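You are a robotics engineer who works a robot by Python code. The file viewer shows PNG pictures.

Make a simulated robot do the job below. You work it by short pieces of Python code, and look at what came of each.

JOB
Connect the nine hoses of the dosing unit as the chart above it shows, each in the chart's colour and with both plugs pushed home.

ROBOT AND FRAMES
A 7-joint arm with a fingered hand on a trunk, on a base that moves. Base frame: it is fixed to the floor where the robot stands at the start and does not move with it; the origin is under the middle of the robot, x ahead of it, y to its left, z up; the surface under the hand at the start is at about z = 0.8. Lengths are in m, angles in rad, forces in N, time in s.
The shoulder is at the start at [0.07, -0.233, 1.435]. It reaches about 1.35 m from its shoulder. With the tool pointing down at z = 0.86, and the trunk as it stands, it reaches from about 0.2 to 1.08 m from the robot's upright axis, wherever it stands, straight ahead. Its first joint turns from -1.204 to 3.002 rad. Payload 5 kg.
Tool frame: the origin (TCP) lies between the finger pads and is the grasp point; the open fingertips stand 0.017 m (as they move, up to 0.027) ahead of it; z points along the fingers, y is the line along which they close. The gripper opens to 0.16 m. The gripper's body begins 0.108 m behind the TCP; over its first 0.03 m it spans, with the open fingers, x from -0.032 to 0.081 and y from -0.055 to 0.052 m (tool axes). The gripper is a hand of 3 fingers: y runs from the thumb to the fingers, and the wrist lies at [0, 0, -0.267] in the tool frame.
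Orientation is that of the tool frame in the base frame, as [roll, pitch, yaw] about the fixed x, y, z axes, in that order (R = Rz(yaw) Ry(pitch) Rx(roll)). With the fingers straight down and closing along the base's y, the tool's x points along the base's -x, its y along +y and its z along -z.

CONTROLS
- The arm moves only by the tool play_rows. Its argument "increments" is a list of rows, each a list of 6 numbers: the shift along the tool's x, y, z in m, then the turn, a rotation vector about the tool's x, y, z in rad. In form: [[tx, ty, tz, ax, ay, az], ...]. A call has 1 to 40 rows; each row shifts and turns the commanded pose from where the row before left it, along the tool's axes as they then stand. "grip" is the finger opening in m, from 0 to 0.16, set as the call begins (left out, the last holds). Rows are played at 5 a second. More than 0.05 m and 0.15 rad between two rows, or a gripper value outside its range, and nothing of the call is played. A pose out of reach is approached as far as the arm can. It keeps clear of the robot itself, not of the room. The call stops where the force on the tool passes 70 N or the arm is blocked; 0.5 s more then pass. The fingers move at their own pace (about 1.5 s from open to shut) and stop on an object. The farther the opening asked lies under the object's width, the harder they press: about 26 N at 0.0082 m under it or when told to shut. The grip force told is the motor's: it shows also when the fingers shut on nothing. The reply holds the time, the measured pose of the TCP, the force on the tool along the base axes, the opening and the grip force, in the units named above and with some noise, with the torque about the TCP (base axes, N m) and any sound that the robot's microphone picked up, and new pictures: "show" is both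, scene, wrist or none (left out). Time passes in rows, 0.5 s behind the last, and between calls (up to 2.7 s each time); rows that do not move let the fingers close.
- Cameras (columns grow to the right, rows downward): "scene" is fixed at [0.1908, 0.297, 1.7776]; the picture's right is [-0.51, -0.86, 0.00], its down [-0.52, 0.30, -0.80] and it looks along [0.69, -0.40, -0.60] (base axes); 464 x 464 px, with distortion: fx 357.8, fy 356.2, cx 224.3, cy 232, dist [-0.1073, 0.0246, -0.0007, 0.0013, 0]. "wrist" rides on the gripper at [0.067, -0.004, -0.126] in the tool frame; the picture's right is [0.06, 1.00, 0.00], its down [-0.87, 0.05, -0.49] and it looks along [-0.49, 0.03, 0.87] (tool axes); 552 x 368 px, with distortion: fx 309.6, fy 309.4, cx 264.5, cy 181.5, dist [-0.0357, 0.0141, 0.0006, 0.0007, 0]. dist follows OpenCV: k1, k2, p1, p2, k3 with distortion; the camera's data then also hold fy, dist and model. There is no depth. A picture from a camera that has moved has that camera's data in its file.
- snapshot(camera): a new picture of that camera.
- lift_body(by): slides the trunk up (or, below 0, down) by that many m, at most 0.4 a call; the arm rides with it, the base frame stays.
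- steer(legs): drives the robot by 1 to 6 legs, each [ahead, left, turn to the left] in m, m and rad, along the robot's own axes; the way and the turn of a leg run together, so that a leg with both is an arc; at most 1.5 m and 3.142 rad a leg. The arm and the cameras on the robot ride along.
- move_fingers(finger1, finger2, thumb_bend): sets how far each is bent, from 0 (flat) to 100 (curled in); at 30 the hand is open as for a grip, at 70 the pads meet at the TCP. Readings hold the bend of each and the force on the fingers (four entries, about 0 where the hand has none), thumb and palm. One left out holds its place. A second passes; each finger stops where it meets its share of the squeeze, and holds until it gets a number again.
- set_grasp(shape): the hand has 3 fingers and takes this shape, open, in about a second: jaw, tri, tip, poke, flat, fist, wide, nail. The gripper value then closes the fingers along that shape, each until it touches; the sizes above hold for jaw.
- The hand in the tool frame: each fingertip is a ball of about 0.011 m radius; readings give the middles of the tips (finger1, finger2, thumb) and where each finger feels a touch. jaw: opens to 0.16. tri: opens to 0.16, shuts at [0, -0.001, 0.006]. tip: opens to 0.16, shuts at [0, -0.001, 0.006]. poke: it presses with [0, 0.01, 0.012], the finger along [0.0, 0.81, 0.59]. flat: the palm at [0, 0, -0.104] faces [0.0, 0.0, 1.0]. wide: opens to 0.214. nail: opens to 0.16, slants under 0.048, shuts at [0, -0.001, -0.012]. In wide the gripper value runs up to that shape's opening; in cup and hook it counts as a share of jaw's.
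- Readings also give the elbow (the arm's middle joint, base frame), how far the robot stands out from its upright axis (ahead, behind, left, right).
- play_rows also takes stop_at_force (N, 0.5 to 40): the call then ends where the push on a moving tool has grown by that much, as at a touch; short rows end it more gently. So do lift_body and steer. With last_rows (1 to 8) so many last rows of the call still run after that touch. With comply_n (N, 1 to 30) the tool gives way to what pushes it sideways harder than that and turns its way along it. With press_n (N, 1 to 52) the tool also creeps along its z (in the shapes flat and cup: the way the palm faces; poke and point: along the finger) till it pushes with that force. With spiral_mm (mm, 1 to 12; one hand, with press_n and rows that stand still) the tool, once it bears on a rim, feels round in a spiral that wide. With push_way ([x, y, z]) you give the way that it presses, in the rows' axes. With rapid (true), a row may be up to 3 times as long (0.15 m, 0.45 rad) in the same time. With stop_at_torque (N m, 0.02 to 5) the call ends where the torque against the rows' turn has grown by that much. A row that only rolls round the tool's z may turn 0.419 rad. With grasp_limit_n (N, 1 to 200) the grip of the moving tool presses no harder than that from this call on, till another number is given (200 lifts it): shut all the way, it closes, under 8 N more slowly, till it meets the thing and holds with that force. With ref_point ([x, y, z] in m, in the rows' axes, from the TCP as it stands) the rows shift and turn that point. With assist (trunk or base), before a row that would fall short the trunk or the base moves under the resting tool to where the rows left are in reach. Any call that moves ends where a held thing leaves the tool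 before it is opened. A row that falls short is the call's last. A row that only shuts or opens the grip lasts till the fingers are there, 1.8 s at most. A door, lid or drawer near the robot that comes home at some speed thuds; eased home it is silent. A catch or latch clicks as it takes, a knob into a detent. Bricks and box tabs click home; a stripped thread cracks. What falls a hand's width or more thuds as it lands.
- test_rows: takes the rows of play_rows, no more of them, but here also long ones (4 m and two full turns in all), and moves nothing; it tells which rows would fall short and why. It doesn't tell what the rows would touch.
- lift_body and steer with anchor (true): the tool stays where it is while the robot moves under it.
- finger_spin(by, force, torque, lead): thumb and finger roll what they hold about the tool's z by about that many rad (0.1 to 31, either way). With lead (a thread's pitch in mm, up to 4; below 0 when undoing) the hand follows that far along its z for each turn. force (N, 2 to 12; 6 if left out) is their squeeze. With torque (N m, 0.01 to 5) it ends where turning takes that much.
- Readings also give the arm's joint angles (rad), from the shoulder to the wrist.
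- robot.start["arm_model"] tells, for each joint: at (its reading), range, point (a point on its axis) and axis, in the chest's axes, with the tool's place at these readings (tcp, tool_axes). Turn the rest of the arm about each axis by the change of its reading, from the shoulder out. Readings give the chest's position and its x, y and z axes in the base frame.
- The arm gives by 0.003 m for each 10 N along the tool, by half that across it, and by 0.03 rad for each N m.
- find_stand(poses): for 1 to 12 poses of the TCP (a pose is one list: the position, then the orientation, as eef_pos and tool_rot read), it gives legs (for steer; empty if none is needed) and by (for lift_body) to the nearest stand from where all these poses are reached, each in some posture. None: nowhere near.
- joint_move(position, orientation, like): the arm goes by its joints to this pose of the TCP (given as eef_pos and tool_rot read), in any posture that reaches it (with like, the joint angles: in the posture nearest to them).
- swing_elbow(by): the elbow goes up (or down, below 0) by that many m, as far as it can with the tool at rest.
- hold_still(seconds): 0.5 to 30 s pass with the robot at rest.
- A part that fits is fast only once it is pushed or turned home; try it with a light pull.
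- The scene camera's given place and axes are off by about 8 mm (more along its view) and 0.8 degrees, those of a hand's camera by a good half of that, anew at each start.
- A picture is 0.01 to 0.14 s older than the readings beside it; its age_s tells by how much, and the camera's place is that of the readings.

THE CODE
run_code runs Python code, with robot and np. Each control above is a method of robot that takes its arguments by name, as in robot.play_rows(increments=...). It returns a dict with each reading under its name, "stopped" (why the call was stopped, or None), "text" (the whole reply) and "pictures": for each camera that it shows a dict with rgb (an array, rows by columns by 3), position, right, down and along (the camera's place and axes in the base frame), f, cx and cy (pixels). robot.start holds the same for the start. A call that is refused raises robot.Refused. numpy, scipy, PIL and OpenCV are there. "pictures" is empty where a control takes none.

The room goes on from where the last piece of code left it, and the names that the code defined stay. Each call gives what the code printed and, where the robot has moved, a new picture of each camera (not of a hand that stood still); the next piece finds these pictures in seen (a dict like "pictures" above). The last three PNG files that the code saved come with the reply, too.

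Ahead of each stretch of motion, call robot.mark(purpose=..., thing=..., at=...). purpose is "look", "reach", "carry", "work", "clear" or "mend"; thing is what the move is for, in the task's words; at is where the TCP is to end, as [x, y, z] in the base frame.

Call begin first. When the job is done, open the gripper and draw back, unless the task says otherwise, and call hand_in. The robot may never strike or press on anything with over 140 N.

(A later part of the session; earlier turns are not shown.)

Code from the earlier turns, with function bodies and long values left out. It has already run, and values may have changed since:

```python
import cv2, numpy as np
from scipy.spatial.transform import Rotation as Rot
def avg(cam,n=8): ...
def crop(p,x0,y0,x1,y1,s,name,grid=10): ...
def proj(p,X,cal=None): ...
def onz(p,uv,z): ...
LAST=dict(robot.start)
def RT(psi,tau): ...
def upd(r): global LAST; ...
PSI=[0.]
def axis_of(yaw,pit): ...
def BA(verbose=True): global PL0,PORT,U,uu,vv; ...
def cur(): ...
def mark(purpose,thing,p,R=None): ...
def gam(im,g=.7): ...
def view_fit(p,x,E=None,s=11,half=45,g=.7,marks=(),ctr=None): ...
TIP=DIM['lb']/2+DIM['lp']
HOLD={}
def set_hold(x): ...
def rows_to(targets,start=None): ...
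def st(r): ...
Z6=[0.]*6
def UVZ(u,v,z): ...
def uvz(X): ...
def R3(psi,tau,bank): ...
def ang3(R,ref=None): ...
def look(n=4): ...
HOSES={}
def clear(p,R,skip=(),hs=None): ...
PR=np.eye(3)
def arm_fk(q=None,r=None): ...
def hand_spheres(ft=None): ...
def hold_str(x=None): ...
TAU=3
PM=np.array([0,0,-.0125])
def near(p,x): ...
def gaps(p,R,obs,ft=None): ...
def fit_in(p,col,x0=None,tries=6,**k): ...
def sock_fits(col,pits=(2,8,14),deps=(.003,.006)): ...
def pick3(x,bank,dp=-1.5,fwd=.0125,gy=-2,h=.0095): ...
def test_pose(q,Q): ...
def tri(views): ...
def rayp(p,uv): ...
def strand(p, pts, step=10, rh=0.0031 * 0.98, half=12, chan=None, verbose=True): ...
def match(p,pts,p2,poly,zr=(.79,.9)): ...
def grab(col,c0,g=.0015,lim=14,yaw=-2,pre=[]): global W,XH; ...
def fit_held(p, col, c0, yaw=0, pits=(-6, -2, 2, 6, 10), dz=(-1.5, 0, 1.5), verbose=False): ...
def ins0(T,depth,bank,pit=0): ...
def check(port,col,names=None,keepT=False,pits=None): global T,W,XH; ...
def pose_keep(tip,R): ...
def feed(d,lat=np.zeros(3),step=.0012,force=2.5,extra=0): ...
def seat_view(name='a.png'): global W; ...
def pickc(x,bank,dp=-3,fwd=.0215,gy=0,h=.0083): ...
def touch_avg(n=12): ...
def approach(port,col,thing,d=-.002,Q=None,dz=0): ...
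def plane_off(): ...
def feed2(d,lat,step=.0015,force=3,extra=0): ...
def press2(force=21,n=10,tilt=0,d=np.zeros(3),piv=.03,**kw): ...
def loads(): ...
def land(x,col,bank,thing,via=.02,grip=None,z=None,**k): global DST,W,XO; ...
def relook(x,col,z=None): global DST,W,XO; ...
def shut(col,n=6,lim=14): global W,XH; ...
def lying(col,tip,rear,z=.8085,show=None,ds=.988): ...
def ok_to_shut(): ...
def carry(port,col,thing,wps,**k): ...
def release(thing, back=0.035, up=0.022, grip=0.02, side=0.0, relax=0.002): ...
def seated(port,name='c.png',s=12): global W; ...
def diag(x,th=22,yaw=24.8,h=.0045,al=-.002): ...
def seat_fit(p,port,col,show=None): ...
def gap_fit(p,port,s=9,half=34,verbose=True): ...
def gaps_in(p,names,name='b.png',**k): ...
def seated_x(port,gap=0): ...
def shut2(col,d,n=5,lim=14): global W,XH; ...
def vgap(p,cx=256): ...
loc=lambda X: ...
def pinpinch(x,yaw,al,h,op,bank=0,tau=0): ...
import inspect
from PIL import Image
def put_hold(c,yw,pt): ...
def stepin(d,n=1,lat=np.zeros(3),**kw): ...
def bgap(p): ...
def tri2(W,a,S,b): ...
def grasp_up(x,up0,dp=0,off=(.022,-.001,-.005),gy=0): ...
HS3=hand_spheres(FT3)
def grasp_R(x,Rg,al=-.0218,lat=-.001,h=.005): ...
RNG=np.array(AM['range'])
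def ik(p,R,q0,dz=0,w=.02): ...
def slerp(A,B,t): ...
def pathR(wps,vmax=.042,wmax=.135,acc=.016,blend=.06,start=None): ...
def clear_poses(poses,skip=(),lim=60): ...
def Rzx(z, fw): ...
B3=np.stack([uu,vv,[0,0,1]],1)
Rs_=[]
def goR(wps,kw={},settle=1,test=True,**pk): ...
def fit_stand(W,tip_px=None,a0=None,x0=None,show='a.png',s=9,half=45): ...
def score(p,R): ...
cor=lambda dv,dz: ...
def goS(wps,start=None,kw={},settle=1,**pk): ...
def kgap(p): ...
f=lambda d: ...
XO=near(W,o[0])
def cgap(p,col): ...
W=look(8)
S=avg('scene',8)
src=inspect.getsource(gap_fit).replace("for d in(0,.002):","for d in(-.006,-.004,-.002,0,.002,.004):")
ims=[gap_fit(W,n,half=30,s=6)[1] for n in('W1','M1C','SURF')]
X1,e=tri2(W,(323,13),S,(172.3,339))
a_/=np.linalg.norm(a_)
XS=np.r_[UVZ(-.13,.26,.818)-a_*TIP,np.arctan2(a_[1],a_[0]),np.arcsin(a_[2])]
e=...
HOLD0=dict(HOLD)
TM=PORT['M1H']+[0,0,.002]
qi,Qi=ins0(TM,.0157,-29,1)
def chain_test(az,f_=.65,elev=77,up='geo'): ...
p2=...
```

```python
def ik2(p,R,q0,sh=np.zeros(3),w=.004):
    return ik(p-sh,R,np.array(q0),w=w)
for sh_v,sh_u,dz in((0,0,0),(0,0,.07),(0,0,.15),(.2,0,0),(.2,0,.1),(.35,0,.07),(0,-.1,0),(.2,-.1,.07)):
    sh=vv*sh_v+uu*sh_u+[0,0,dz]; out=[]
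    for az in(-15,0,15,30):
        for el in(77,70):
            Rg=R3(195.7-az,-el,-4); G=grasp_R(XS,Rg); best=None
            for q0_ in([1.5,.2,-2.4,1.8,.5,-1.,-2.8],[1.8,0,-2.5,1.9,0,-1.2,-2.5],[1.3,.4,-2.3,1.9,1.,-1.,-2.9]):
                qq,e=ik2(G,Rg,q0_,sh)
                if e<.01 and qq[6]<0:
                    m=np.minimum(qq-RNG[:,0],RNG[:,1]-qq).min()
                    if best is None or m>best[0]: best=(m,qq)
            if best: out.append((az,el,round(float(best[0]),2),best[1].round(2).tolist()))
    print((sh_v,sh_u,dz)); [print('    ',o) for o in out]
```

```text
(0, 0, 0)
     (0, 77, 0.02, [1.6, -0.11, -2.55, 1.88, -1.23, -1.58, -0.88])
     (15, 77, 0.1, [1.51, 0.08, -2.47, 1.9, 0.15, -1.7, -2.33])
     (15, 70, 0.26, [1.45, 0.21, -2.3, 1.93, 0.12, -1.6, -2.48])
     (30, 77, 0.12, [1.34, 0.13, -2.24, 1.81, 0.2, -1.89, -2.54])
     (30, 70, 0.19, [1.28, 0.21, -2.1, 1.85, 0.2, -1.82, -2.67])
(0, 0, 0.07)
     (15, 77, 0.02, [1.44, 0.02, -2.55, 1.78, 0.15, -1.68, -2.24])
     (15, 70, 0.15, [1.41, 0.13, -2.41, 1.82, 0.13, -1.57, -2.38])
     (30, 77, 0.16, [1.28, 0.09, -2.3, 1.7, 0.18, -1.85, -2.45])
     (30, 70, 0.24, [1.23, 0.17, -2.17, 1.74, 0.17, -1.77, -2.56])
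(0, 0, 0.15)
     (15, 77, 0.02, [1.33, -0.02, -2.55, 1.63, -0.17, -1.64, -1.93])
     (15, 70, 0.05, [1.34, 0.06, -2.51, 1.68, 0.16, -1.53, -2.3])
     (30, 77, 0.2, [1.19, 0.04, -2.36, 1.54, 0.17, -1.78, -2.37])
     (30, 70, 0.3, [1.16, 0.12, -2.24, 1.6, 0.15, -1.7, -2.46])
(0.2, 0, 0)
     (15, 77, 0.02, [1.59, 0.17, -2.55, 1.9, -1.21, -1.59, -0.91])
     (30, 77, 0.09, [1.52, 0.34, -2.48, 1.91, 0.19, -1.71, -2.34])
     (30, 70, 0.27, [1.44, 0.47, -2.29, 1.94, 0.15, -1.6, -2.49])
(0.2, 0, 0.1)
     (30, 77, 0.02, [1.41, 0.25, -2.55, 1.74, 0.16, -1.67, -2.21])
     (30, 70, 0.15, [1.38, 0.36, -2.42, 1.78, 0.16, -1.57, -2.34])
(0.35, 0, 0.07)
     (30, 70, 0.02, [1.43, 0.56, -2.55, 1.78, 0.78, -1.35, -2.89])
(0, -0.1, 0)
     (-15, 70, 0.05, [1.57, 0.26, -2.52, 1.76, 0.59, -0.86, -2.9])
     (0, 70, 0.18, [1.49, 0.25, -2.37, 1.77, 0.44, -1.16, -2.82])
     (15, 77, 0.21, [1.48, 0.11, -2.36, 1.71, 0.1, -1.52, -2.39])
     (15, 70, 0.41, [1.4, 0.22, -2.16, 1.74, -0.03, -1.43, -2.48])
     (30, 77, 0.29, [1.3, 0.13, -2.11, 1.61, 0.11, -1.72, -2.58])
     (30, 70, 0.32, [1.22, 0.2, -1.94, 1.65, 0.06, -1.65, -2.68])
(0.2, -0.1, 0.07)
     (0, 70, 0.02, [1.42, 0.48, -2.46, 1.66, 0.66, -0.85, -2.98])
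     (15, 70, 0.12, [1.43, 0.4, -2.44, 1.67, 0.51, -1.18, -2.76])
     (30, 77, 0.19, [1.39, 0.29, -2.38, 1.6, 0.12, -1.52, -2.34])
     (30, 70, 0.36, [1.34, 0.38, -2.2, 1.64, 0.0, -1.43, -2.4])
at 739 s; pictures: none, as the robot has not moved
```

```python
put_hold([21,-4,-7],-3,-10)
def chain2(az,el,bank=-4,lead=.0):
    Rg=R3(195.7-az,-el,bank); G=grasp_R(XS,Rg); pre=G-Rg[:,2]*.11+[0,0,.012]; R0=cur()[1]; ps=195.7-az
    down=[(UVZ(-.17,.28,1.22),R3(55,-3,-3)),(UVZ(-.27,.33,1.11),R3(105,-15,-4)),(UVZ(-.27,.335,.99),R3(145,-42,-5)),(pre,R3(ps-3,-el+6,bank)),(G,Rg)]
    upw=[(G-Rg[:,2]*.045+[0,0,.02],R3(ps,-el+4,bank)),(UVZ(-.21,.31,.945),R3(145,-45,-8)),(UVZ(-.22,.315,1.0),R3(100,-15,-16)),(UVZ(-.17,.27,1.028),R3(48,5,-26)),(qi-uu*.06,Qi),(qi,Qi)]
    _,p1=pathR(down); _,p2=pathR(upw,start=(G,Rg)); sub=lambda P,n:[P[int(round(i))] for i in np.linspace(0,len(P)-1,n+1)[1:]]
    tg=sub(p1,20)+sub(p2,20); t=robot.test_rows(increments=rows_to(tg))['text'].split('\n')[0]
    print(az,el,len(p1),len(p2),t[:260],f(clear_poses(p1,lim=30))); return down,upw,p1,p2
for az,el in((20,74),(30,77),(25,75)):
    down,upw,p1,p2=chain2(az,el)
for p_,R_ in p2[::3]:
    d=UVZ(-.1,.2,1.15)-p_; d/=np.linalg.norm(d); print(uvz(p_).round(3),'plug',(R_@HOLD['a']@B3).round(2),'fingers',(R_[:,2]@B3).round(2),'W1 in hand',(R_.T@d).round(2))
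HOLD.update(HOLD0)
qq,e=ik(*p1[-1],np.array([1.4,.15,-2.3,1.85,.2,-1.8,-2.5])); J,_=arm_fk(qq); print(qq.round(2),[uvz(j).round(2).tolist() for j in J[3:7]])
for n,px,z in(('yellow cap',(179,443),.8),('T',(148,418),.8),('gauge',(118,442),.8),('rod top',(114,366),.88)): print(n,uvz(onz(S,[px],z)))
```

```text
20 74 26 26 would fall short: row 14, 15, 16, 17, 18, 19, 20, 21, 22, 23 (row 14: joint 2, 5 at its end (1 is at the shoulder); short by 0.009 m and 0.07 rad; another posture of the arm reaches the last pose; with assist the robot looks for a place from which the rows are {'grn': (27, 'f2'), 'red': (5, 'f2'), 'B3': (27, 'f1')}
30 77 26 25 would fall short: row 14, 15, 16, 17, 18, 19, 20, 21, 22, 23 (row 14: joint 2, 5 at its end (1 is at the shoulder); short by 0.011 m and 0.07 rad; another posture of the arm reaches the last pose; with assist the robot looks for a place from which the rows are {'red': (10, 'f2'), 'B3': (28, 'f1')}
25 75 26 25 would fall short: row 14, 15, 16, 17, 18, 19, 20, 21, 22, 23 (row 14: joint 2, 5 at its end (1 is at the shoulder); short by 0.01 m and 0.07 rad; another posture of the arm reaches the last pose; with assist the robot looks for a place from which the rows are  {'red': (8, 'f2'), 'B3': (27, 'f1')}
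[-0.145  0.26   0.876] plug [ 0.01  0.13 -0.99] fingers [ 0.88 -0.39 -0.27] W1 in hand [ 1.    0.06 -0.04]
[-0.191  0.29   0.92 ] plug [-0.14  0.31 -0.94] fingers [ 0.74 -0.46 -0.5 ] W1 in hand [ 1.   -0.04 -0.03]
[-0.208  0.307  0.95 ] plug [-0.15  0.57 -0.81] fingers [ 0.51 -0.48 -0.71] W1 in hand [ 0.96 -0.26 -0.14]
[-0.216  0.313  0.976] plug [ 0.04  0.78 -0.63] fingers [ 0.34 -0.41 -0.85] W1 in hand [ 0.8  -0.54 -0.26]
[-0.211  0.307  0.999] plug [ 0.34  0.83 -0.44] fingers [ 0.27 -0.32 -0.91] W1 in hand [ 0.52 -0.78 -0.34]
[-0.192  0.29   1.015] plug [ 0.67  0.7  -0.27] fingers [ 0.28 -0.3  -0.91] W1 in hand [ 0.17 -0.91 -0.37]
[-0.16   0.263  1.026] plug [ 0.9   0.41 -0.12] fingers [ 0.29 -0.35 -0.89] W1 in hand [-0.16 -0.87 -0.47]
[-0.092  0.219  1.03 ] plug [ 1.    0.04 -0.01] fingers [ 0.24 -0.45 -0.86] W1 in hand [-0.07 -0.61 -0.79]
[-0.035  0.214  1.03 ] plug [ 1.  0. -0.] fingers [ 0.22 -0.46 -0.86] W1 in hand [ 0.32 -0.49 -0.81]
[ 1.38  0.15 -2.27  1.85  0.2  -1.8  -2.53] [[-0.37, -0.07, 1.23], [-0.36, 0.27, 0.98], [-0.36, 0.36, 0.94], [-0.31, 0.33, 0.92]]
yellow cap [-0.3852  0.4498  0.8   ]
T [-0.2748  0.4662  0.8   ]
gauge [-0.2714  0.5623  0.8   ]
rod top [-0.1244  0.458   0.88  ]
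at 739 s; pictures: scene, wrist
```

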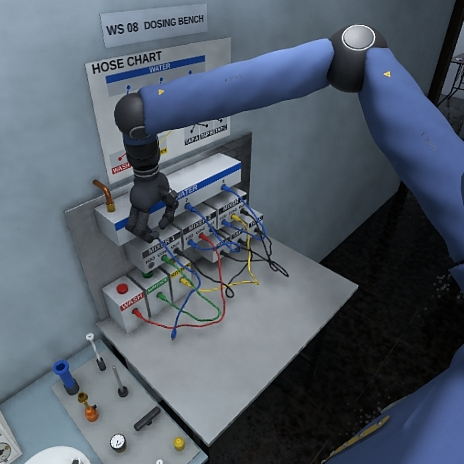

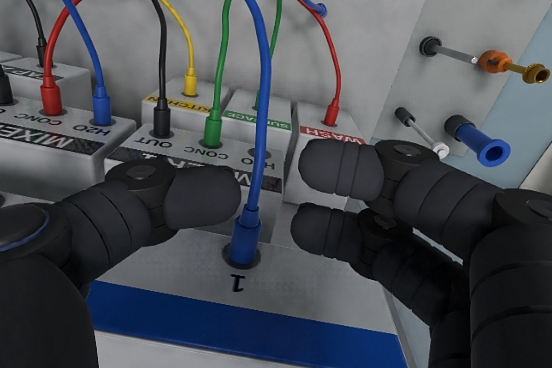

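```python
Rg=R3(195.7-27,-75,-4); G=grasp_R(XS,Rg); pre=G-Rg[:,2]*.10+[0,0,.006]
qG,e=ik(G,Rg,np.array([1.33,.17,-2.2,1.83,.2,-1.82,-2.6])); q1,e1=ik(pre,Rg,qG); print(qG.round(2),e,q1.round(2),e1)
q0=np.array(LAST['joint angles']); print(q0)
def jpath(qa,qb,n=11,show=True):
    out=[]
    for s_ in np.linspace(0,1,n):
        J,Q=arm_fk(qa+(qb-qa)*s_); P_=J[-1]+Q@PM; out.append((P_,Q@PR))
        if show: c=clear(P_,Q@PR); print('  ',uvz(P_).round(3),np.round(ang3(Q@PR,120)),min(c.items(),key=lambda kv:kv[1][0]),'wrist',uvz(J[5]).round(2))
    return out
P1=jpath(q0,q1)
qm,e=ik(UVZ(-.27,.31,1.13),R3(70,-3,-3),q0); print(qm.round(2),e); P2=jpath(qm,q1)
```

```text
[ 1.36  0.15 -2.25  1.84  0.2  -1.83 -2.55] 3.616750767849612e-05 [ 1.3   0.16 -2.15  2.01  0.   -1.99 -2.44] 0.07632566054818857
[ 2.142  0.108 -2.075  1.477 -1.234  0.548  0.911]
   [-0.073  0.221  1.214] [23.  1. -4.] ('plugs', (37, 'th-W1')) wrist [-0.08  0.24  1.47]
   [-0.037  0.232  1.142] [47.  8. -9.] ('unit', (-6, 'th-water')) wrist [-0.09  0.25  1.39]
   [-0.011  0.256  1.08 ] [ 69.  11. -18.] ('unit', (-18, 'th-water')) wrist [-0.1   0.26  1.32]
   [0.004 0.288 1.029] [ 89.  10. -29.] ('unit', (8, 'palm-water')) wrist [-0.13  0.28  1.25]
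   [0.006 0.319 0.991] [110.   2. -40.] ('unit', (21, 'f1-WASH')) wrist [-0.16  0.3   1.18]
   [-0.004  0.346  0.965] [132. -14. -48.] ('unit', (5, 'f1-WASH')) wrist [-0.2   0.32  1.13]
   [-0.026  0.362  0.947] [156. -36. -50.] ('unit', (20, 'f1-WASH')) wrist [-0.24  0.33  1.08]
   [-0.057  0.364  0.935] [173. -55. -44.] ('plugs', (26, 'f1-WASH')) wrist [-0.29  0.35  1.04]
   [-0.1    0.353  0.925] [178. -67. -33.] ('B3', (31, 'f1')) wrist [-0.34  0.37  1.01]
   [-0.154  0.329  0.913] [176. -72. -20.] ('B3', (31, 'f1')) wrist [-0.39  0.38  0.99]
   [-0.221  0.297  0.9  ] [170. -74.  -4.] ('table', (72, 'f2')) wrist [-0.44  0.4   0.97]
[ 2.15  0.12 -2.    1.98 -1.1   0.38  0.6 ] 0.00012243020220897597
   [-0.27  0.31  1.13] [70. -3. -3.] ('B3', (95, 'th')) wrist [-0.27  0.33  1.38]
   [-0.232  0.343  1.082] [88.  5. -8.] ('B3', (113, 'th')) wrist [-0.27  0.33  1.33]
   [-0.199  0.377  1.045] [104.  10. -18.] ('B3', (101, 'cam')) wrist [-0.28  0.34  1.28]
   [-0.172  0.407  1.017] [118.   9. -30.] ('B3', (104, 'cam')) wrist [-0.29  0.34  1.24]
   [-0.151  0.428  0.998] [132.   1. -41.] ('B3', (111, 'cam')) wrist [-0.3   0.35  1.19]
   [-0.137  0.437  0.984] [149. -15. -49.] ('B3', (117, 'cam')) wrist [-0.32  0.36  1.15]
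   [-0.129  0.432  0.972] [168. -36. -50.] ('B3', (114, 'f1')) wrist [-0.34  0.36  1.11]
   [-0.132  0.413  0.96 ] [179. -54. -44.] ('B3', (93, 'f1')) wrist [-0.36  0.37  1.07]
   [-0.146  0.382  0.944] [182. -65. -33.] ('B3', (70, 'f1')) wrist [-0.38  0.38  1.03]
   [-0.175  0.341  0.924] [178. -71. -20.] ('B3', (53, 'f1')) wrist [-0.41  0.39  1.  ]
   [-0.221  0.297  0.9  ] [170. -74.  -4.] ('table', (72, 'f2')) wrist [-0.44  0.4   0.97]
at 739 s; pictures: none, as the robot has not moved
```

```python
put_hold([21,-4,-7],-3,-10)
def chain3(az,el,back,route,n=20,verbose=True):
    sh=np.array([back,0,0]); Rg=R3(195.7-az,-el,-4); G=grasp_R(XS,Rg); ps=195.7-az; R0=cur()[1]
    mid={'flat':[(UVZ(-.27,.32,1.12),R3(95,-8,-4)),(UVZ(-.27,.33,.99),R3(145,-38,-5))],
         'bank':[(UVZ(-.26,.33,1.12),R3(90,0,-18)),(UVZ(-.25,.34,.99),R3(150,-35,-28))],
         'turn':[(UVZ(-.28,.32,1.12),R3(120,0,0)),(UVZ(-.28,.33,.99),R3(172,-25,0))],
         'tilt':[(UVZ(-.27,.33,1.12),R3(95,-25,0)),(UVZ(-.27,.34,.99),R3(135,-50,5))]}[route]
    down=mid+[(G-Rg[:,2]*.09+[0,0,.015],R3(ps-2,-el+10,-6)),(G,Rg)]
    upw=[(G-Rg[:,2]*.045+[0,0,.02],R3(ps,-el+8,-5)),(UVZ(-.21,.31,.945),R3(145,-42,-12)),(UVZ(-.22,.315,1.0),R3(100,-12,-18)),(UVZ(-.17,.27,1.028),R3(48,5,-26)),(qi-uu*.06,Qi),(qi,Qi)]
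    S_=lambda w:[(p+sh,R) for p,R in w]
    _,p1=pathR(S_(down)); _,p2=pathR(S_(upw),start=(G+sh,Rg)); sub=lambda P,n:[P[int(round(i))] for i in np.linspace(0,len(P)-1,n+1)[1:]]
    t=robot.test_rows(increments=rows_to(sub(p1,n)+sub(p2,40-n)))['text'].split('\n')[0]
    print(az,el,back,route,len(p1),len(p2),t[:170]); return down,upw
for back in(.11,.18):
    for route in('flat','bank','turn','tilt'):
        chain3(25,74,back,route)
HOLD.update(HOLD0)
```

```text
25 74 0.11 flat 26 25 every row is in reach
25 74 0.11 bank 26 25 every row is in reach
25 74 0.11 turn 29 25 every row is in reach
25 74 0.11 tilt 25 25 would fall short: row 13, 14 (row 13: joint 2, 5 at its end (1 is at the shoulder); short by 0.01 m and 0.07 rad; another posture of the arm reaches the last pose; with a
25 74 0.18 flat 26 25 every row is in reach
25 74 0.18 bank 26 25 every row is in reach
25 74 0.18 turn 29 25 every row is in reach
25 74 0.18 tilt 25 25 every row is in reach
at 739 s; pictures: scene, wrist
```

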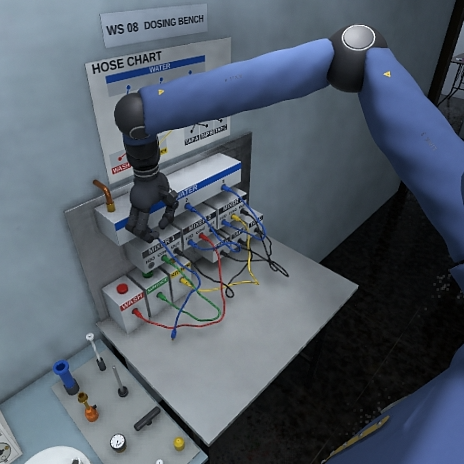

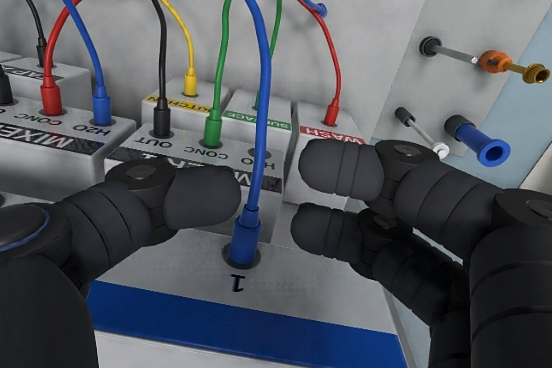

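```python
az,el=25,74; Rg=R3(195.7-az,-el,-4); G=grasp_R(XS,Rg); ps=195.7-az
mark('reach','last plug of the blue hose',G,Rg)
r=upd(robot.steer(legs=[[-.11,0,0]])); st(r); print(uvz(cur()[0]),r['chest position']); PSI[0]=23
down=[(UVZ(-.27,.32,1.12),R3(95,-8,-4)),(UVZ(-.27,.33,.99),R3(145,-38,-5)),(G-Rg[:,2]*.085+[0,0,.012],R3(ps-2,-el+8,-5))]
rows,poses=pathR(down); print(len(rows),f(clear_poses(poses)))
t=robot.test_rows(increments=rows+rows_to([(G,Rg)],start=poses[-1]))['text']; print(t[:200])
if t.startswith('every row'):
    r=goR(down,kw=dict(grip=.03),settle=2); PSI[0]=170
    W=look(6); Image.fromarray(gam(W['rgb'])).resize((1104,736),Image.LANCZOS).save('a.png')
```

```text
None | t 740.9 F(u,v,z) [ 0.3 -0.1  0. ] mean None ff [0.1, 0.0, 0.1, 0.1, 0.0, 0.0] []
[-0.1752  0.2393  1.2076] [0.0069, -0.0023, 1.3642]
24 {}
every row is in reach
fingertips at the last pose, as now bent (base frame): [[0.865, 0.067, 0.883], [0.857, 0.07, 0.854], [0.867, 0.111, 0.872]]
26 rows; err mm [1.4 1.6 2.2] deg 0.2 | None t 746.1 F [0.2, 1.1, -0.5] ff [0.1, 0.0, 0.1, 0.1, 0.0, 0.0]  [1.768, -0.387, -2.527, 1.775, -1.468, -0.813, -0.398]
at 746 s; pictures: scene, wrist, a.png
```

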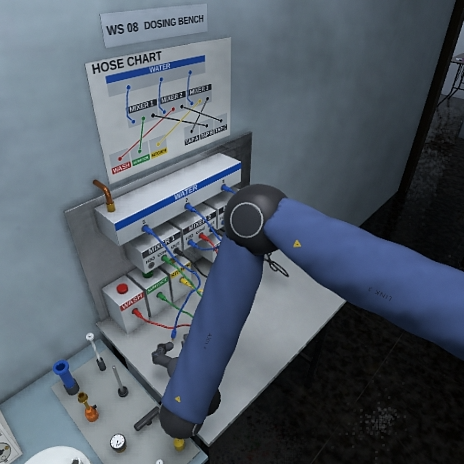

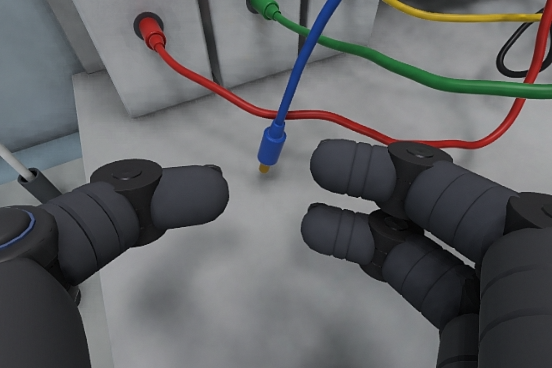

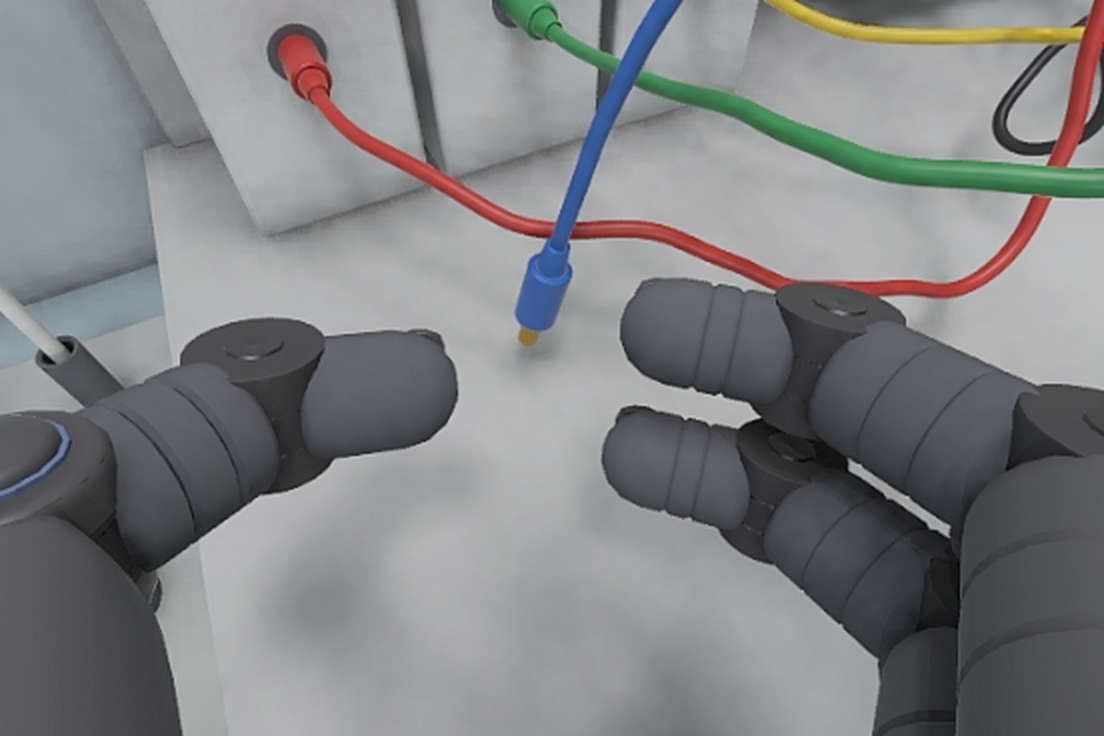

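```python
S=avg('scene',6); X1,e=tri2(W,(263.8,170.5),S,(172.3,339)); print(uvz(X1),e); X2,e=tri2(W,(279,123),S,(174,328)); print(uvz(X2),e)
a_=(X1-X2)/np.linalg.norm(X1-X2); print(a_@B3)
XF,k_=fit_stand(W,x0=np.r_[X1-a_*(TIP-.002),np.arctan2(a_[1],a_[0]),np.arcsin(a_[2])])
print(np.array([uvz(j) for j in arm_fk()[0][3:7]]).round(3))
```

```text
[-0.1377  0.2619  0.826 ] 0.001469467685379843
[-0.1293  0.2451  0.8603] 0.001471405822669039
[-0.21371845  0.42941607 -0.87745442]
-0.15 35.0 0.19 tip [-0.1338  0.261   0.8201] axis [-0.19   0.397 -0.898] scale to the bench 1.1
0 58.0 0.11 tip [-0.1294  0.2594  0.8154] axis [ 0.073  0.234 -0.97 ] scale to the bench 1.073
0.15 38.0 0.13 tip [-0.1354  0.2619  0.823 ] axis [-0.125  0.377 -0.918] scale to the bench 1.117
[[-0.433  0.25   1.435]
 [-0.441  0.466  1.069]
 [-0.424  0.392  1.013]
 [-0.378  0.371  0.991]]
at 746 s; pictures: a.png
```

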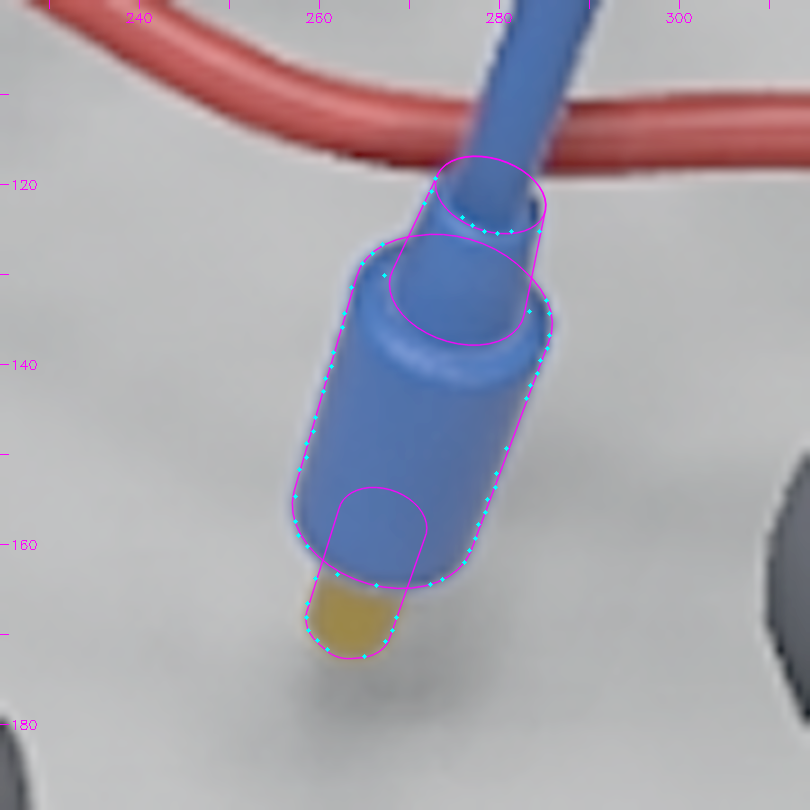

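```python
DS=.988; XS=near(W,XF); cand=[]
for ag in[(170.7,-76,-9),(170.7,-75,-8),(168,-76,-8),(170.7,-74,-6)]:
    Rg=R3(*ag); G=grasp_R(XS,Rg,h=.0055); B=Rg@RT(0,TAU).T; a=B.T@axis_of(*XS[3:])
    w=[(G-Rg[:,2]*.03,Rg),(G,Rg)]; rows,poses=pathR(w,vmax=.018,acc=.008,wmax=.06); t=robot.test_rows(increments=rows)['text']
    print(ag,uvz(G),np.degrees([np.arctan2(a[1],a[0]),np.arcsin(a[2])]).round(1),f(clear_poses(poses,lim=20)),t[:120].split('\n')[0])
    if t.startswith('every'): cand.append((ag,w,G,Rg))
ag,w,G,Rg=cand[0]; print(ag)
r=goR(w,vmax=.018,acc=.008,wmax=.06,settle=2)
W=look(4); XF,k_=fit_stand(W,x0=XS,s=7,half=65); XO=near(W,XF); print(hold_str(XO))
```

```text
(170.7, -76, -9) [-0.1402  0.2496  0.8674] [-5.1 -9.1] {'red': (8, 'f2')} would fall short: row 3, 4 (row 3: joint 2, 3, 5 at its end (1 is at the shoulder); short by 0.015 m and 0.052 rad; anot
(170.7, -75, -8) [-0.1402  0.2496  0.8675] [ -6.1 -10. ] {'red': (8, 'f2')} would fall short: row 3, 5 (row 3: joint 2, 3, 5 at its end (1 is at the shoulder); short by 0.014 m and 0.052 rad; anot
(168, -76, -8) [-0.1401  0.2498  0.8674] [-6.  -8.4] {'red': (10, 'f2')} would fall short: row 3, 4 (row 3: joint 2, 3, 5 at its end (1 is at the shoulder); short by 0.014 m and 0.07 rad; anoth
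(170.7, -74, -6) [-0.1401  0.2496  0.8676] [ -8.2 -11. ] {'red': (8, 'f2')} would fall short: row 3 (row 3: joint 2, 3, 5 at its end (1 is at the shoulder); short by 0.007 m and 0.035 rad; another
Traceback (most recent call last):
  File "code445", line 7, in <module>
    ag,w,G,Rg=cand[0]; print(ag)
              ~~~~^^^
IndexError: list index out of range
at 746 s; pictures: scene, wrist
```

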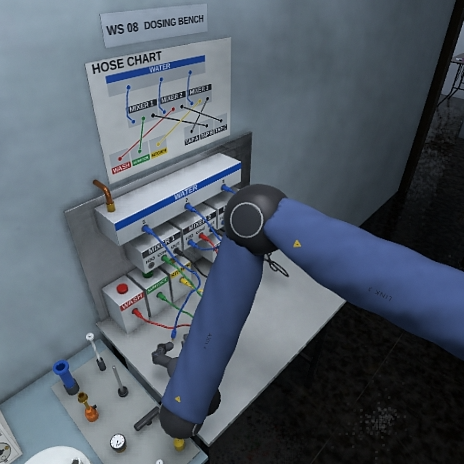

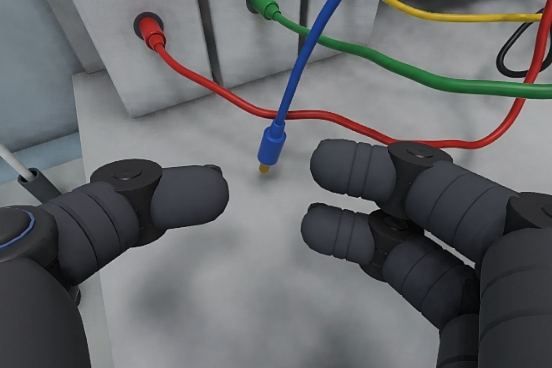

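```python
def nullcurve(q,sgn,n=60,step=.12):
    q=np.array(q,float); J0,Q0=arm_fk(q); out=[]; prev=None
    def e_(q):
        J,Q=arm_fk(q); return np.r_[J[-1]-J0[-1],Rot.from_matrix(Q0.T@Q).as_rotvec()*.3]
    for i in range(n):
        Jm=np.stack([(e_(q+1e-5*k)-e_(q))/1e-5 for k in np.eye(7)],1); v=np.linalg.svd(Jm)[2][-1]
        if prev is None: v*=sgn*np.sign(v[4])
        elif v@prev<0: v=-v
        prev=v; q=q+v*step
        for it in range(2): q=q-np.linalg.pinv(Jm)@e_(q)
        out.append(q.copy())
    return out
qn=np.array(LAST['joint angles'])
for q in nullcurve(qn,1,n=36)[::3]:
    J,_=arm_fk(q); print(q.round(2),'elbow',uvz(J[3]).round(2),'wrist',uvz(J[4]).round(2),'margin',np.minimum(q-RNG[:,0],RNG[:,1]-q).min().round(2))
for ag in[(170.7,-75,-8),(172,-74,-5),(175,-73,-5),(170.7,-72,-4),(165,-74,-4),(160,-75,-4)]:
    Rg=R3(*ag); G=grasp_R(XS,Rg,h=.0055); rows,poses=pathR([(G,Rg)],vmax=.014,acc=.008,wmax=.06); print(ag,robot.test_rows(increments=rows+[Z6]*2)['text'][:130].split('\n')[0])
```

```text
[ 1.8  -0.44 -2.58  1.78 -1.4  -0.77 -0.37] elbow [-0.44  0.28  1.45] wrist [-0.45  0.47  1.07] margin -0.04
[ 1.9  -0.62 -2.75  1.81 -1.21 -0.64 -0.29] elbow [-0.47  0.37  1.48] wrist [-0.46  0.47  1.06] margin -0.22
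[ 1.97 -0.81 -2.91  1.83 -1.02 -0.52 -0.18] elbow [-0.52  0.46  1.48] wrist [-0.47  0.46  1.06] margin -0.41
[ 2.01 -1.   -3.08  1.84 -0.82 -0.43 -0.07] elbow [-0.58  0.54  1.46] wrist [-0.48  0.46  1.05] margin -0.6
[ 1.99 -1.18 -3.29  1.86 -0.63 -0.36  0.04] elbow [-0.64  0.61  1.42] wrist [-0.48  0.46  1.05] margin -0.78
[ 1.86 -1.32 -3.55  1.86 -0.49 -0.32  0.13] elbow [-0.68  0.64  1.38] wrist [-0.49  0.45  1.05] margin -0.98
[ 1.67 -1.39 -3.82  1.87 -0.4  -0.3   0.18] elbow [-0.71  0.66  1.35] wrist [-0.49  0.45  1.05] margin -1.25
[ 1.44 -1.42 -4.09  1.87 -0.35 -0.29  0.22] elbow [-0.73  0.66  1.33] wrist [-0.49  0.45  1.05] margin -1.53
[ 1.21 -1.44 -4.36  1.87 -0.31 -0.28  0.24] elbow [-0.74  0.67  1.31] wrist [-0.49  0.45  1.05] margin -1.8
[ 0.97 -1.44 -4.63  1.87 -0.28 -0.28  0.26] elbow [-0.75  0.67  1.3 ] wrist [-0.49  0.45  1.05] margin -2.06
[ 0.73 -1.44 -4.89  1.87 -0.24 -0.27  0.28] elbow [-0.76  0.68  1.29] wrist [-0.49  0.45  1.05] margin -2.33
[ 0.49 -1.43 -5.16  1.87 -0.21 -0.27  0.3 ] elbow [-0.77  0.68  1.27] wrist [-0.49  0.45  1.04] margin -2.6
(170.7, -75, -8) every row is in reach
(172, -74, -5) every row is in reach
(175, -73, -5) every row is in reach
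(170.7, -72, -4) every row is in reach
(165, -74, -4) would fall short: row 5 (row 5: joint 3, 5 at its end (1 is at the shoulder); short by 0.012 m and 0.035 rad; another posture of t
(160, -75, -4) would fall short: row 4, 6, 8 (row 4: joint 2, 3, 5 at its end (1 is at the shoulder); short by 0.012 m and 0.052 rad; another pos
at 746 s; pictures: scene, wrist
```

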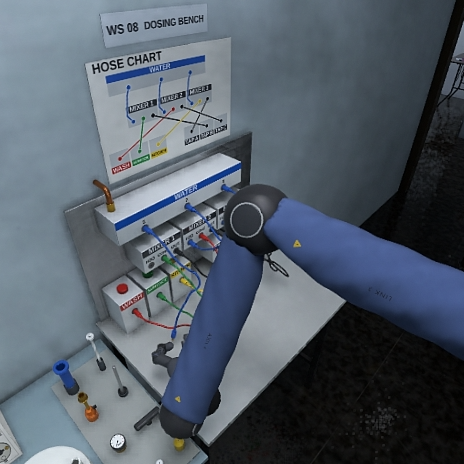

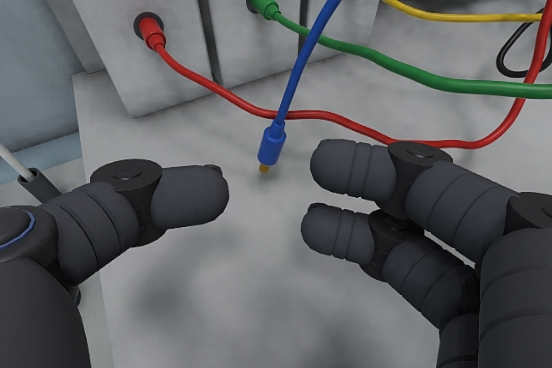

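```python
ag=(174,-74.5,-7); Rg=R3(*ag); G=grasp_R(XS,Rg,h=.0058); B=Rg@RT(0,TAU).T; a=B.T@axis_of(*XS[3:]); print(np.degrees([np.arctan2(a[1],a[0]),np.arcsin(a[2])]).round(1))
rows,poses=pathR([(G,Rg)],vmax=.014,acc=.008,wmax=.06); print(f(clear_poses(poses,lim=20)))
ex=rows_to([(G+Rg[:,2]*.003,Rg),(G-Rg[:,2]*.003,Rg),(G+vv*.003,Rg),(G+[0,0,.004],Rg)],start=poses[-1]); t=robot.test_rows(increments=rows+ex)['text']; print(t[:150])
assert t.startswith('every')
r=goR([(G,Rg)],vmax=.014,acc=.008,wmax=.06,settle=2)
W=look(4); XF,k_=fit_stand(W,x0=XS,s=7,half=65); XO=near(W,XF); print(hold_str(XO))
```

```text
[ -7.3 -11.3]
{'red': (5, 'f2')}
every row is in reach
fingertips at the last pose, as now bent (base frame): [[0.862, 0.052, 0.881], [0.855, 0.056, 0.853], [0.863, 0.106, 0.874]]
11 rows; err mm [-0.3 -0.1 -0.5] deg 0.3 | None t 748.4 F [-1.5, 0.2, 0.0] ff [0.1, 0.1, 0.0, 0.1, 0.0, 0.1]  [1.599, -0.241, -2.524, 1.587, -1.449, -1.148, -0.569]
-0.15 35.0 0.18 tip [-0.1332  0.2612  0.8206] axis [-0.029  0.271 -0.962] scale to the bench 1.141
0 69.0 0.18 tip [-0.1309  0.2611  0.8177] axis [ 0.077  0.231 -0.97 ] scale to the bench 1.117
0.15 41.0 0.17 tip [-0.1283  0.2599  0.8173] axis [ 0.2    0.165 -0.966] scale to the bench 1.114
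(array([19.5, -5.1, -8.5]), array([ -7.3, -11.5]))
at 748 s; pictures: scene, wrist, a.png
```

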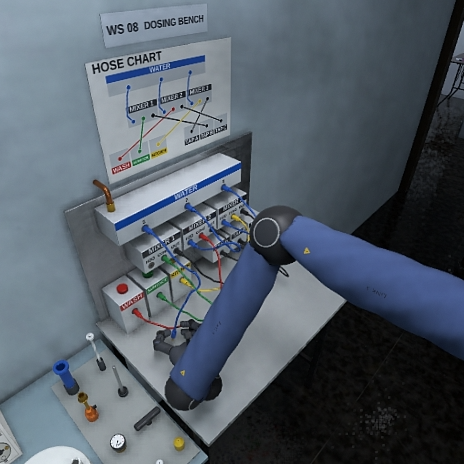

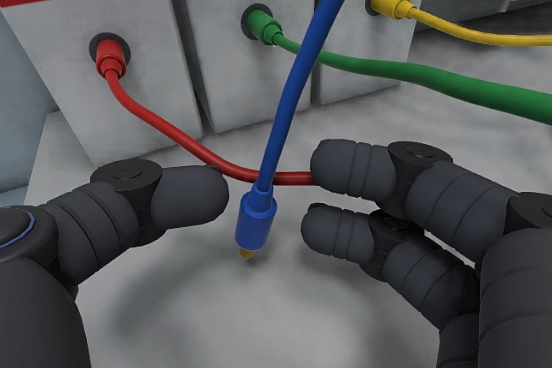

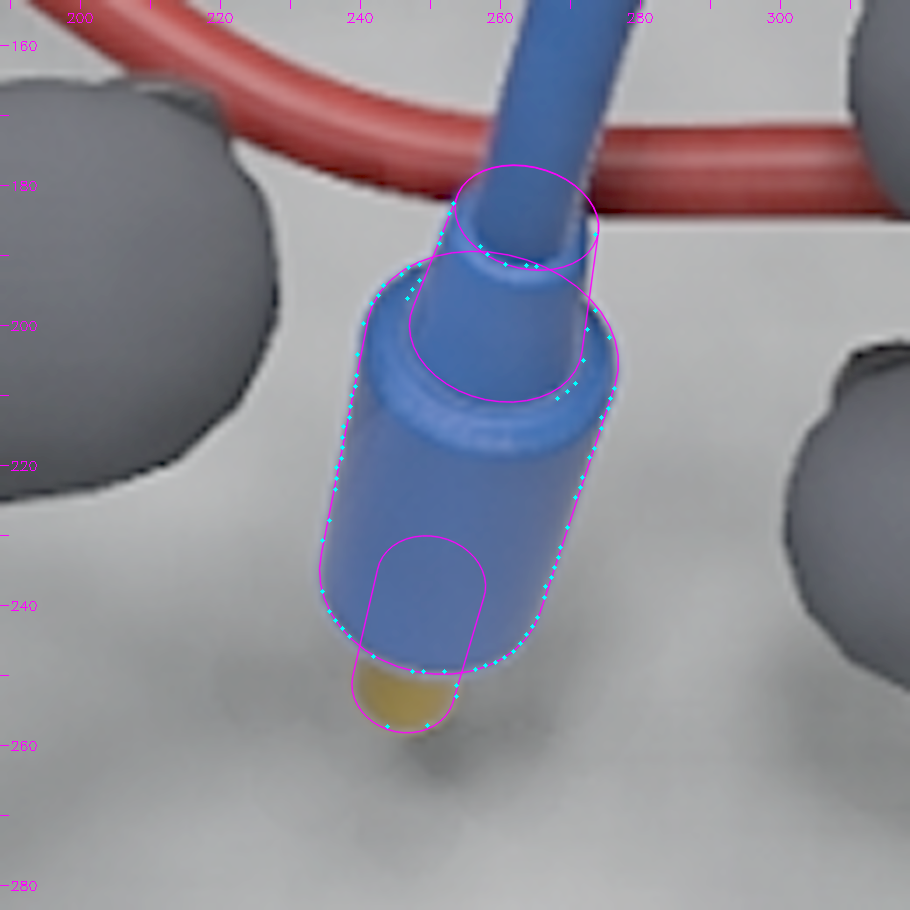

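```python
p,R=cur(); B=R@RT(0,TAU).T
r=upd(robot.play_rows(increments=rows_to([(p+B@np.array([-.0008,-.001,-.0003]),R)])+[Z6]*9,grip=0,grasp_limit_n=14)); st(r); print(r['fingertips'],r['opening'],r['finger_force'],r.get('touch'))
W=look(4); best=None
for yw in(-7,-2):
    o=fit_held(W,'B',[20,-4.5,-8],yw,pits=(-20,-15,-10,-5),dz=(-1,0,1))
    if best is None or o[3]>best[3]: best=o
XH=best; set_hold(near(W,XH[0])); print(hold_str()); Image.fromarray(view_fit(W,XH[0],XH[1],s=7,half=65,g=.5)).save('a.png')
```

```text
None | t 750.9 F(u,v,z) [ 0.6 -0.1 -0.3] mean [0.23, 0.01, 0.04] ff [0.1, 4.1, 0.0, 0.0, 5.2, 0.0] []
[[0.0145, 0.0071, -0.0111], [-0.0149, 0.0124, -0.0105], [-0.0001, -0.0168, -0.0118]] 0.001 9.6 [None, [-0.0112, 0.0052, -0.0008], [-0.0045, -0.0082, -0.004]]
fit 16.5 0.17 19 24 hold (array([19.3, -5.2, -9. ]), array([ -6.6, -11.4]))
fit 17.5 0.14 20 25 hold (array([19. , -4.8, -8.6]), array([ -5. , -15.9]))
(array([19. , -4.8, -8.6]), array([ -5. , -15.9]))
at 751 s; pictures: scene, wrist, a.png
```

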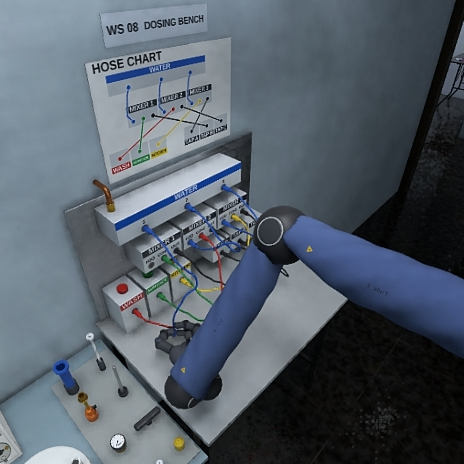

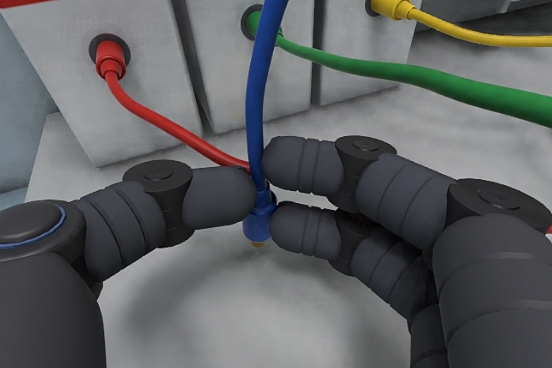

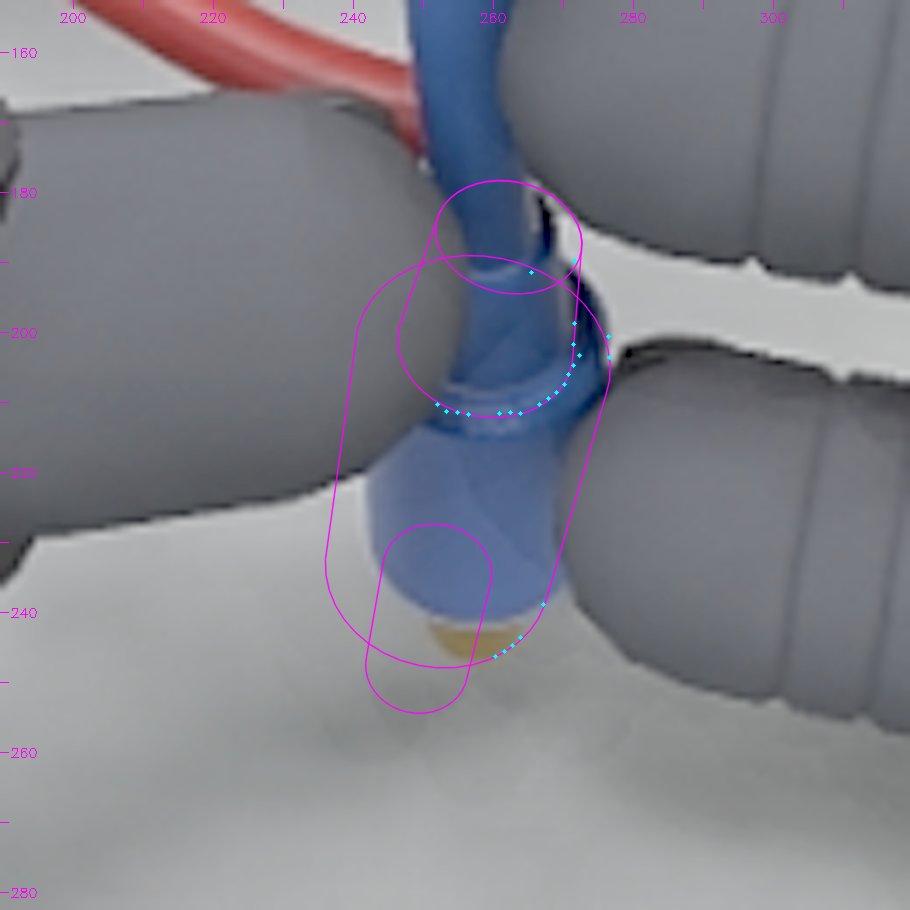

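```python
W=look(6); XH=fit_held(W,'B',[18,-2.5,-12],0,pits=(-30,-26,-22,-18),dz=(-1.5,0,1.5)); set_hold(near(W,XH[0])); print(hold_str()); Image.fromarray(view_fit(W,XH[0],XH[1],s=7,half=65,g=.5)).save('a.png')
c,(yw,pt)=hold_str(); print('axis height at rear, thumb, front',[round(c[2]+(x_-c[0])*np.tan(np.radians(pt)),1) for x_ in(-15,0,15)])
```

```text
fit 54.0 0.16 40 40 hold (array([ 19.2,  -3.5, -12.2]), array([  1.4, -20.5]))
(array([ 19.2,  -3.5, -12.2]), array([  1.4, -20.5]))
axis height at rear, thumb, front [np.float64(0.6), np.float64(-5.0), np.float64(-10.6)]
at 751 s; pictures: a.png
```

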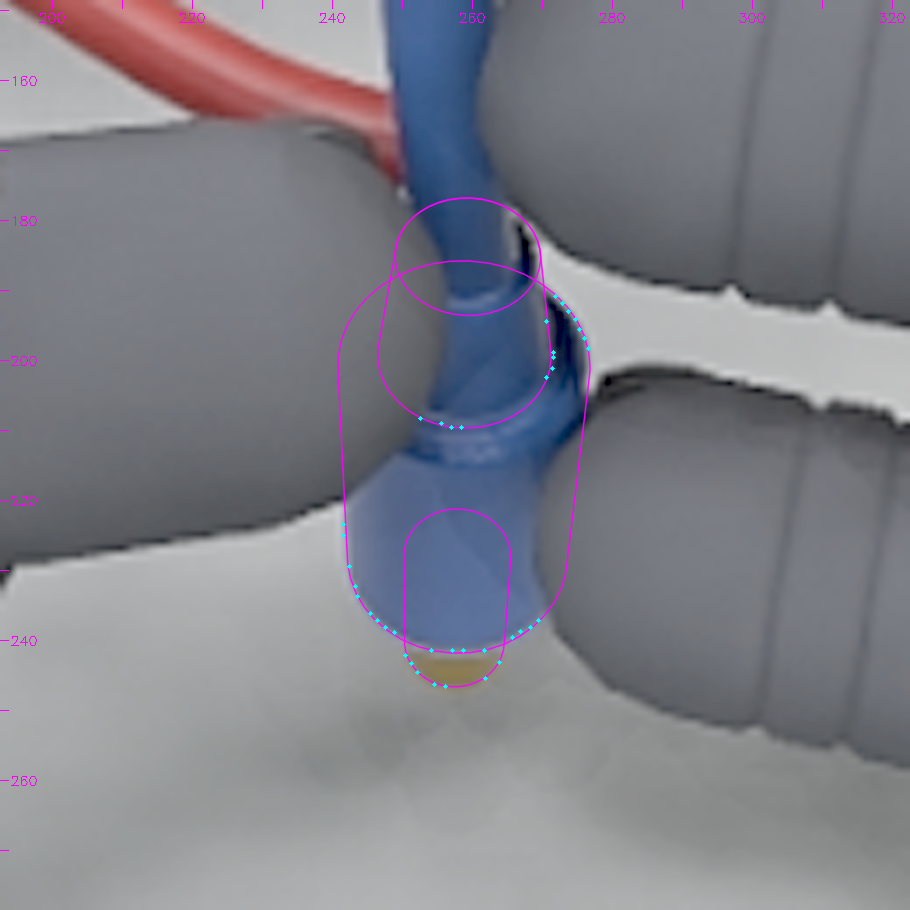

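```python
HS=hand_spheres(); T=PORT['M1H']+[0,0,.002]+vv*.0003; B3H=HOSES['B3']; HOSES['B3']=[(-.04,.21,1.171),(-.1,.205,1.15),(-.16,.2,1.12),(-.21,.2,1.085)]
for b in(-20,-25,-30,-35):
    q_,Q_=ins0(T,.0157,b,.5); print(b,np.round(ang3(Q_,15),1),f(clear_poses([(q_,Q_)],lim=35)))
q,Q=ins0(T,-.014,-29,.5); p,R=cur()
upw=[(p-R[:,2]*.04+[0,0,.022],R3(172,-63,-7)),(UVZ(-.21,.30,.945),R3(145,-35,-12)),(UVZ(-.22,.305,1.0),R3(100,-3,-18)),(UVZ(-.17,.265,1.035),R3(48,15,-26)),(q-uu*.04,Q),(q,Q)]
rows,poses=pathR(upw,vmax=.036,wmax=.12); print(len(rows),f(clear_poses(poses)),robot.test_rows(increments=rows+rows_to([(q+uu*.035,Q)],start=poses[-1]))['text'][:200])
for p_,R_ in poses[::3]:
    a=R_@HOLD['a']; print(uvz(p_).round(3),'plug',(a@B3).round(2),'tip',uvz(p_+R_@HOLD['c']+a*TIP).round(3))
```

```text
-20 [ 14.3  24.5 -20. ] {'unit': (10, 'f2-M1'), 'plugs': (12, 'palm-W1'), 'grn': (15, 'th'), 'B3': (-6, 'palm')}
-25 [ 14.3  24.6 -25. ] {'unit': (10, 'f2-M1'), 'plugs': (17, 'th-M1C'), 'grn': (19, 'th'), 'B3': (4, 'palm')}
-30 [ 14.2  24.8 -30. ] {'unit': (10, 'f2-M1'), 'plugs': (20, 'th-M1C'), 'grn': (22, 'th'), 'B3': (14, 'palm')}
-35 [ 14.1  24.9 -35. ] {'unit': (10, 'f2-M1'), 'plugs': (23, 'th-M1C'), 'grn': (25, 'th'), 'B3': (23, 'th')}
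28 {'table': (44, 'f2'), 'unit': (40, 'f2-M1'), 'plugs': (26, 'th-M1C'), 'grn': (31, 'th'), 'red': (14, 'f2'), 'B3': (-3, 'th')} every row is in reach
fingertips at the last pose, as now bent (base frame): [[0.962, 0.077, 1.021], [0.986, 0.094, 1.029], [0.979, 0.065, 1.038]]
[-0.146  0.252  0.873] plug [ 0.13  0.05 -0.99] tip [-0.134  0.256  0.824]
[-0.185  0.273  0.912] plug [-0.09  0.23 -0.97] tip [-0.184  0.286  0.863]
[-0.204  0.292  0.939] plug [-0.17  0.46 -0.87] tip [-0.206  0.316  0.893]
[-0.213  0.301  0.964] plug [-0.09  0.69 -0.72] tip [-0.212  0.335  0.925]
[-0.215  0.302  0.987] plug [ 0.11  0.83 -0.54] tip [-0.205  0.342  0.957]
[-0.206  0.294  1.007] plug [ 0.4   0.83 -0.38] tip [-0.182  0.333  0.985]
[-0.187  0.278  1.023] plug [ 0.68  0.68 -0.25] tip [-0.148  0.309  1.007]
[-0.158  0.256  1.032] plug [ 0.89  0.43 -0.13] tip [-0.11   0.273  1.023]
[-0.115  0.226  1.031] plug [ 0.99  0.1  -0.02] tip [-0.064  0.225  1.028]
[-0.065  0.216  1.03 ] plug [1.   0.   0.01] tip [-0.014  0.21   1.029]
at 751 s; pictures: scene, wrist
```

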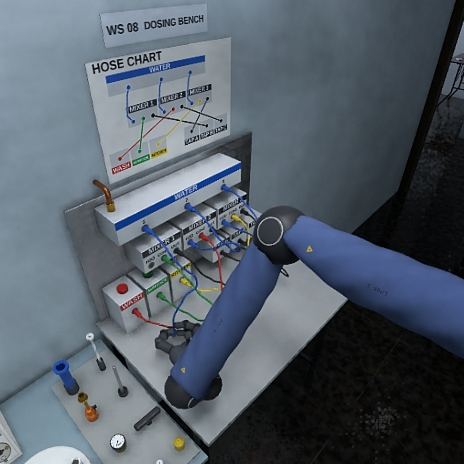

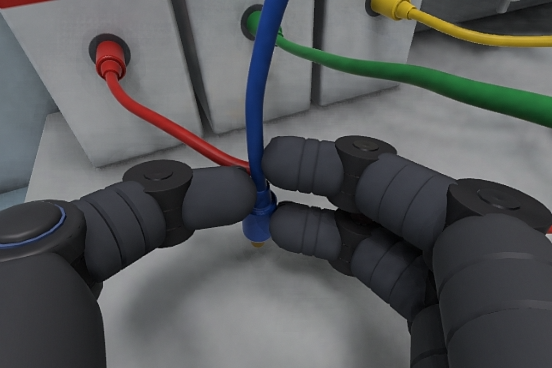

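```python
mark('carry','blue hose plug to Mixer 1 H2O',q,Q)
r=goR(upw,vmax=.036,wmax=.12,settle=2); PSI[0]=15; print(r['fingertips'],r.get('touch'))
if not r['stopped']:
    c,(yw,pt)=hold_str(); check('M1H','B',pits=(pt-8,pt-4,pt,pt+4,pt+8,pt+12))
S=avg('scene',6); crop(gam(S['rgb']),90,190,250,350,6,'b.png')
```

```text
30 rows; err mm [1.2 0.2 0.9] deg 0.1 | None t 757.6 F [0.1, -0.3, 0.1] ff [0.0, 8.6, 0.0, 0.0, 10.8, 0.0]  [1.873, -0.072, -2.164, 1.37, -1.292, -0.19, 1.07]
[[0.0145, 0.0069, -0.0123], [-0.0149, 0.0124, -0.0105], [0.0001, -0.0147, -0.0122]] [None, [-0.0095, 0.0064, -0.001], [-0.0054, -0.0077, -0.0034]]
fit 57.0 0.17 44 50 hold (array([ 19.8,  -2.5, -14.2]), array([  2.5, -21.3]))
ports [('M1H', array([-1.7,  1.3]), 1.004, 32)] offset u,v,z [ 0.3 -0.5  1.1]
tip err (array([-11.8,   1.4,  -0.6]), array([ 0.8, -0.7])) {'rear': [-36.3, 9.4, -5.5], 'front': [-8.6, 18.3, 1.6], 'thumb': [-24.1, -7.1, 10.4]}
at 758 s; pictures: scene, wrist, a.png, b.png
```

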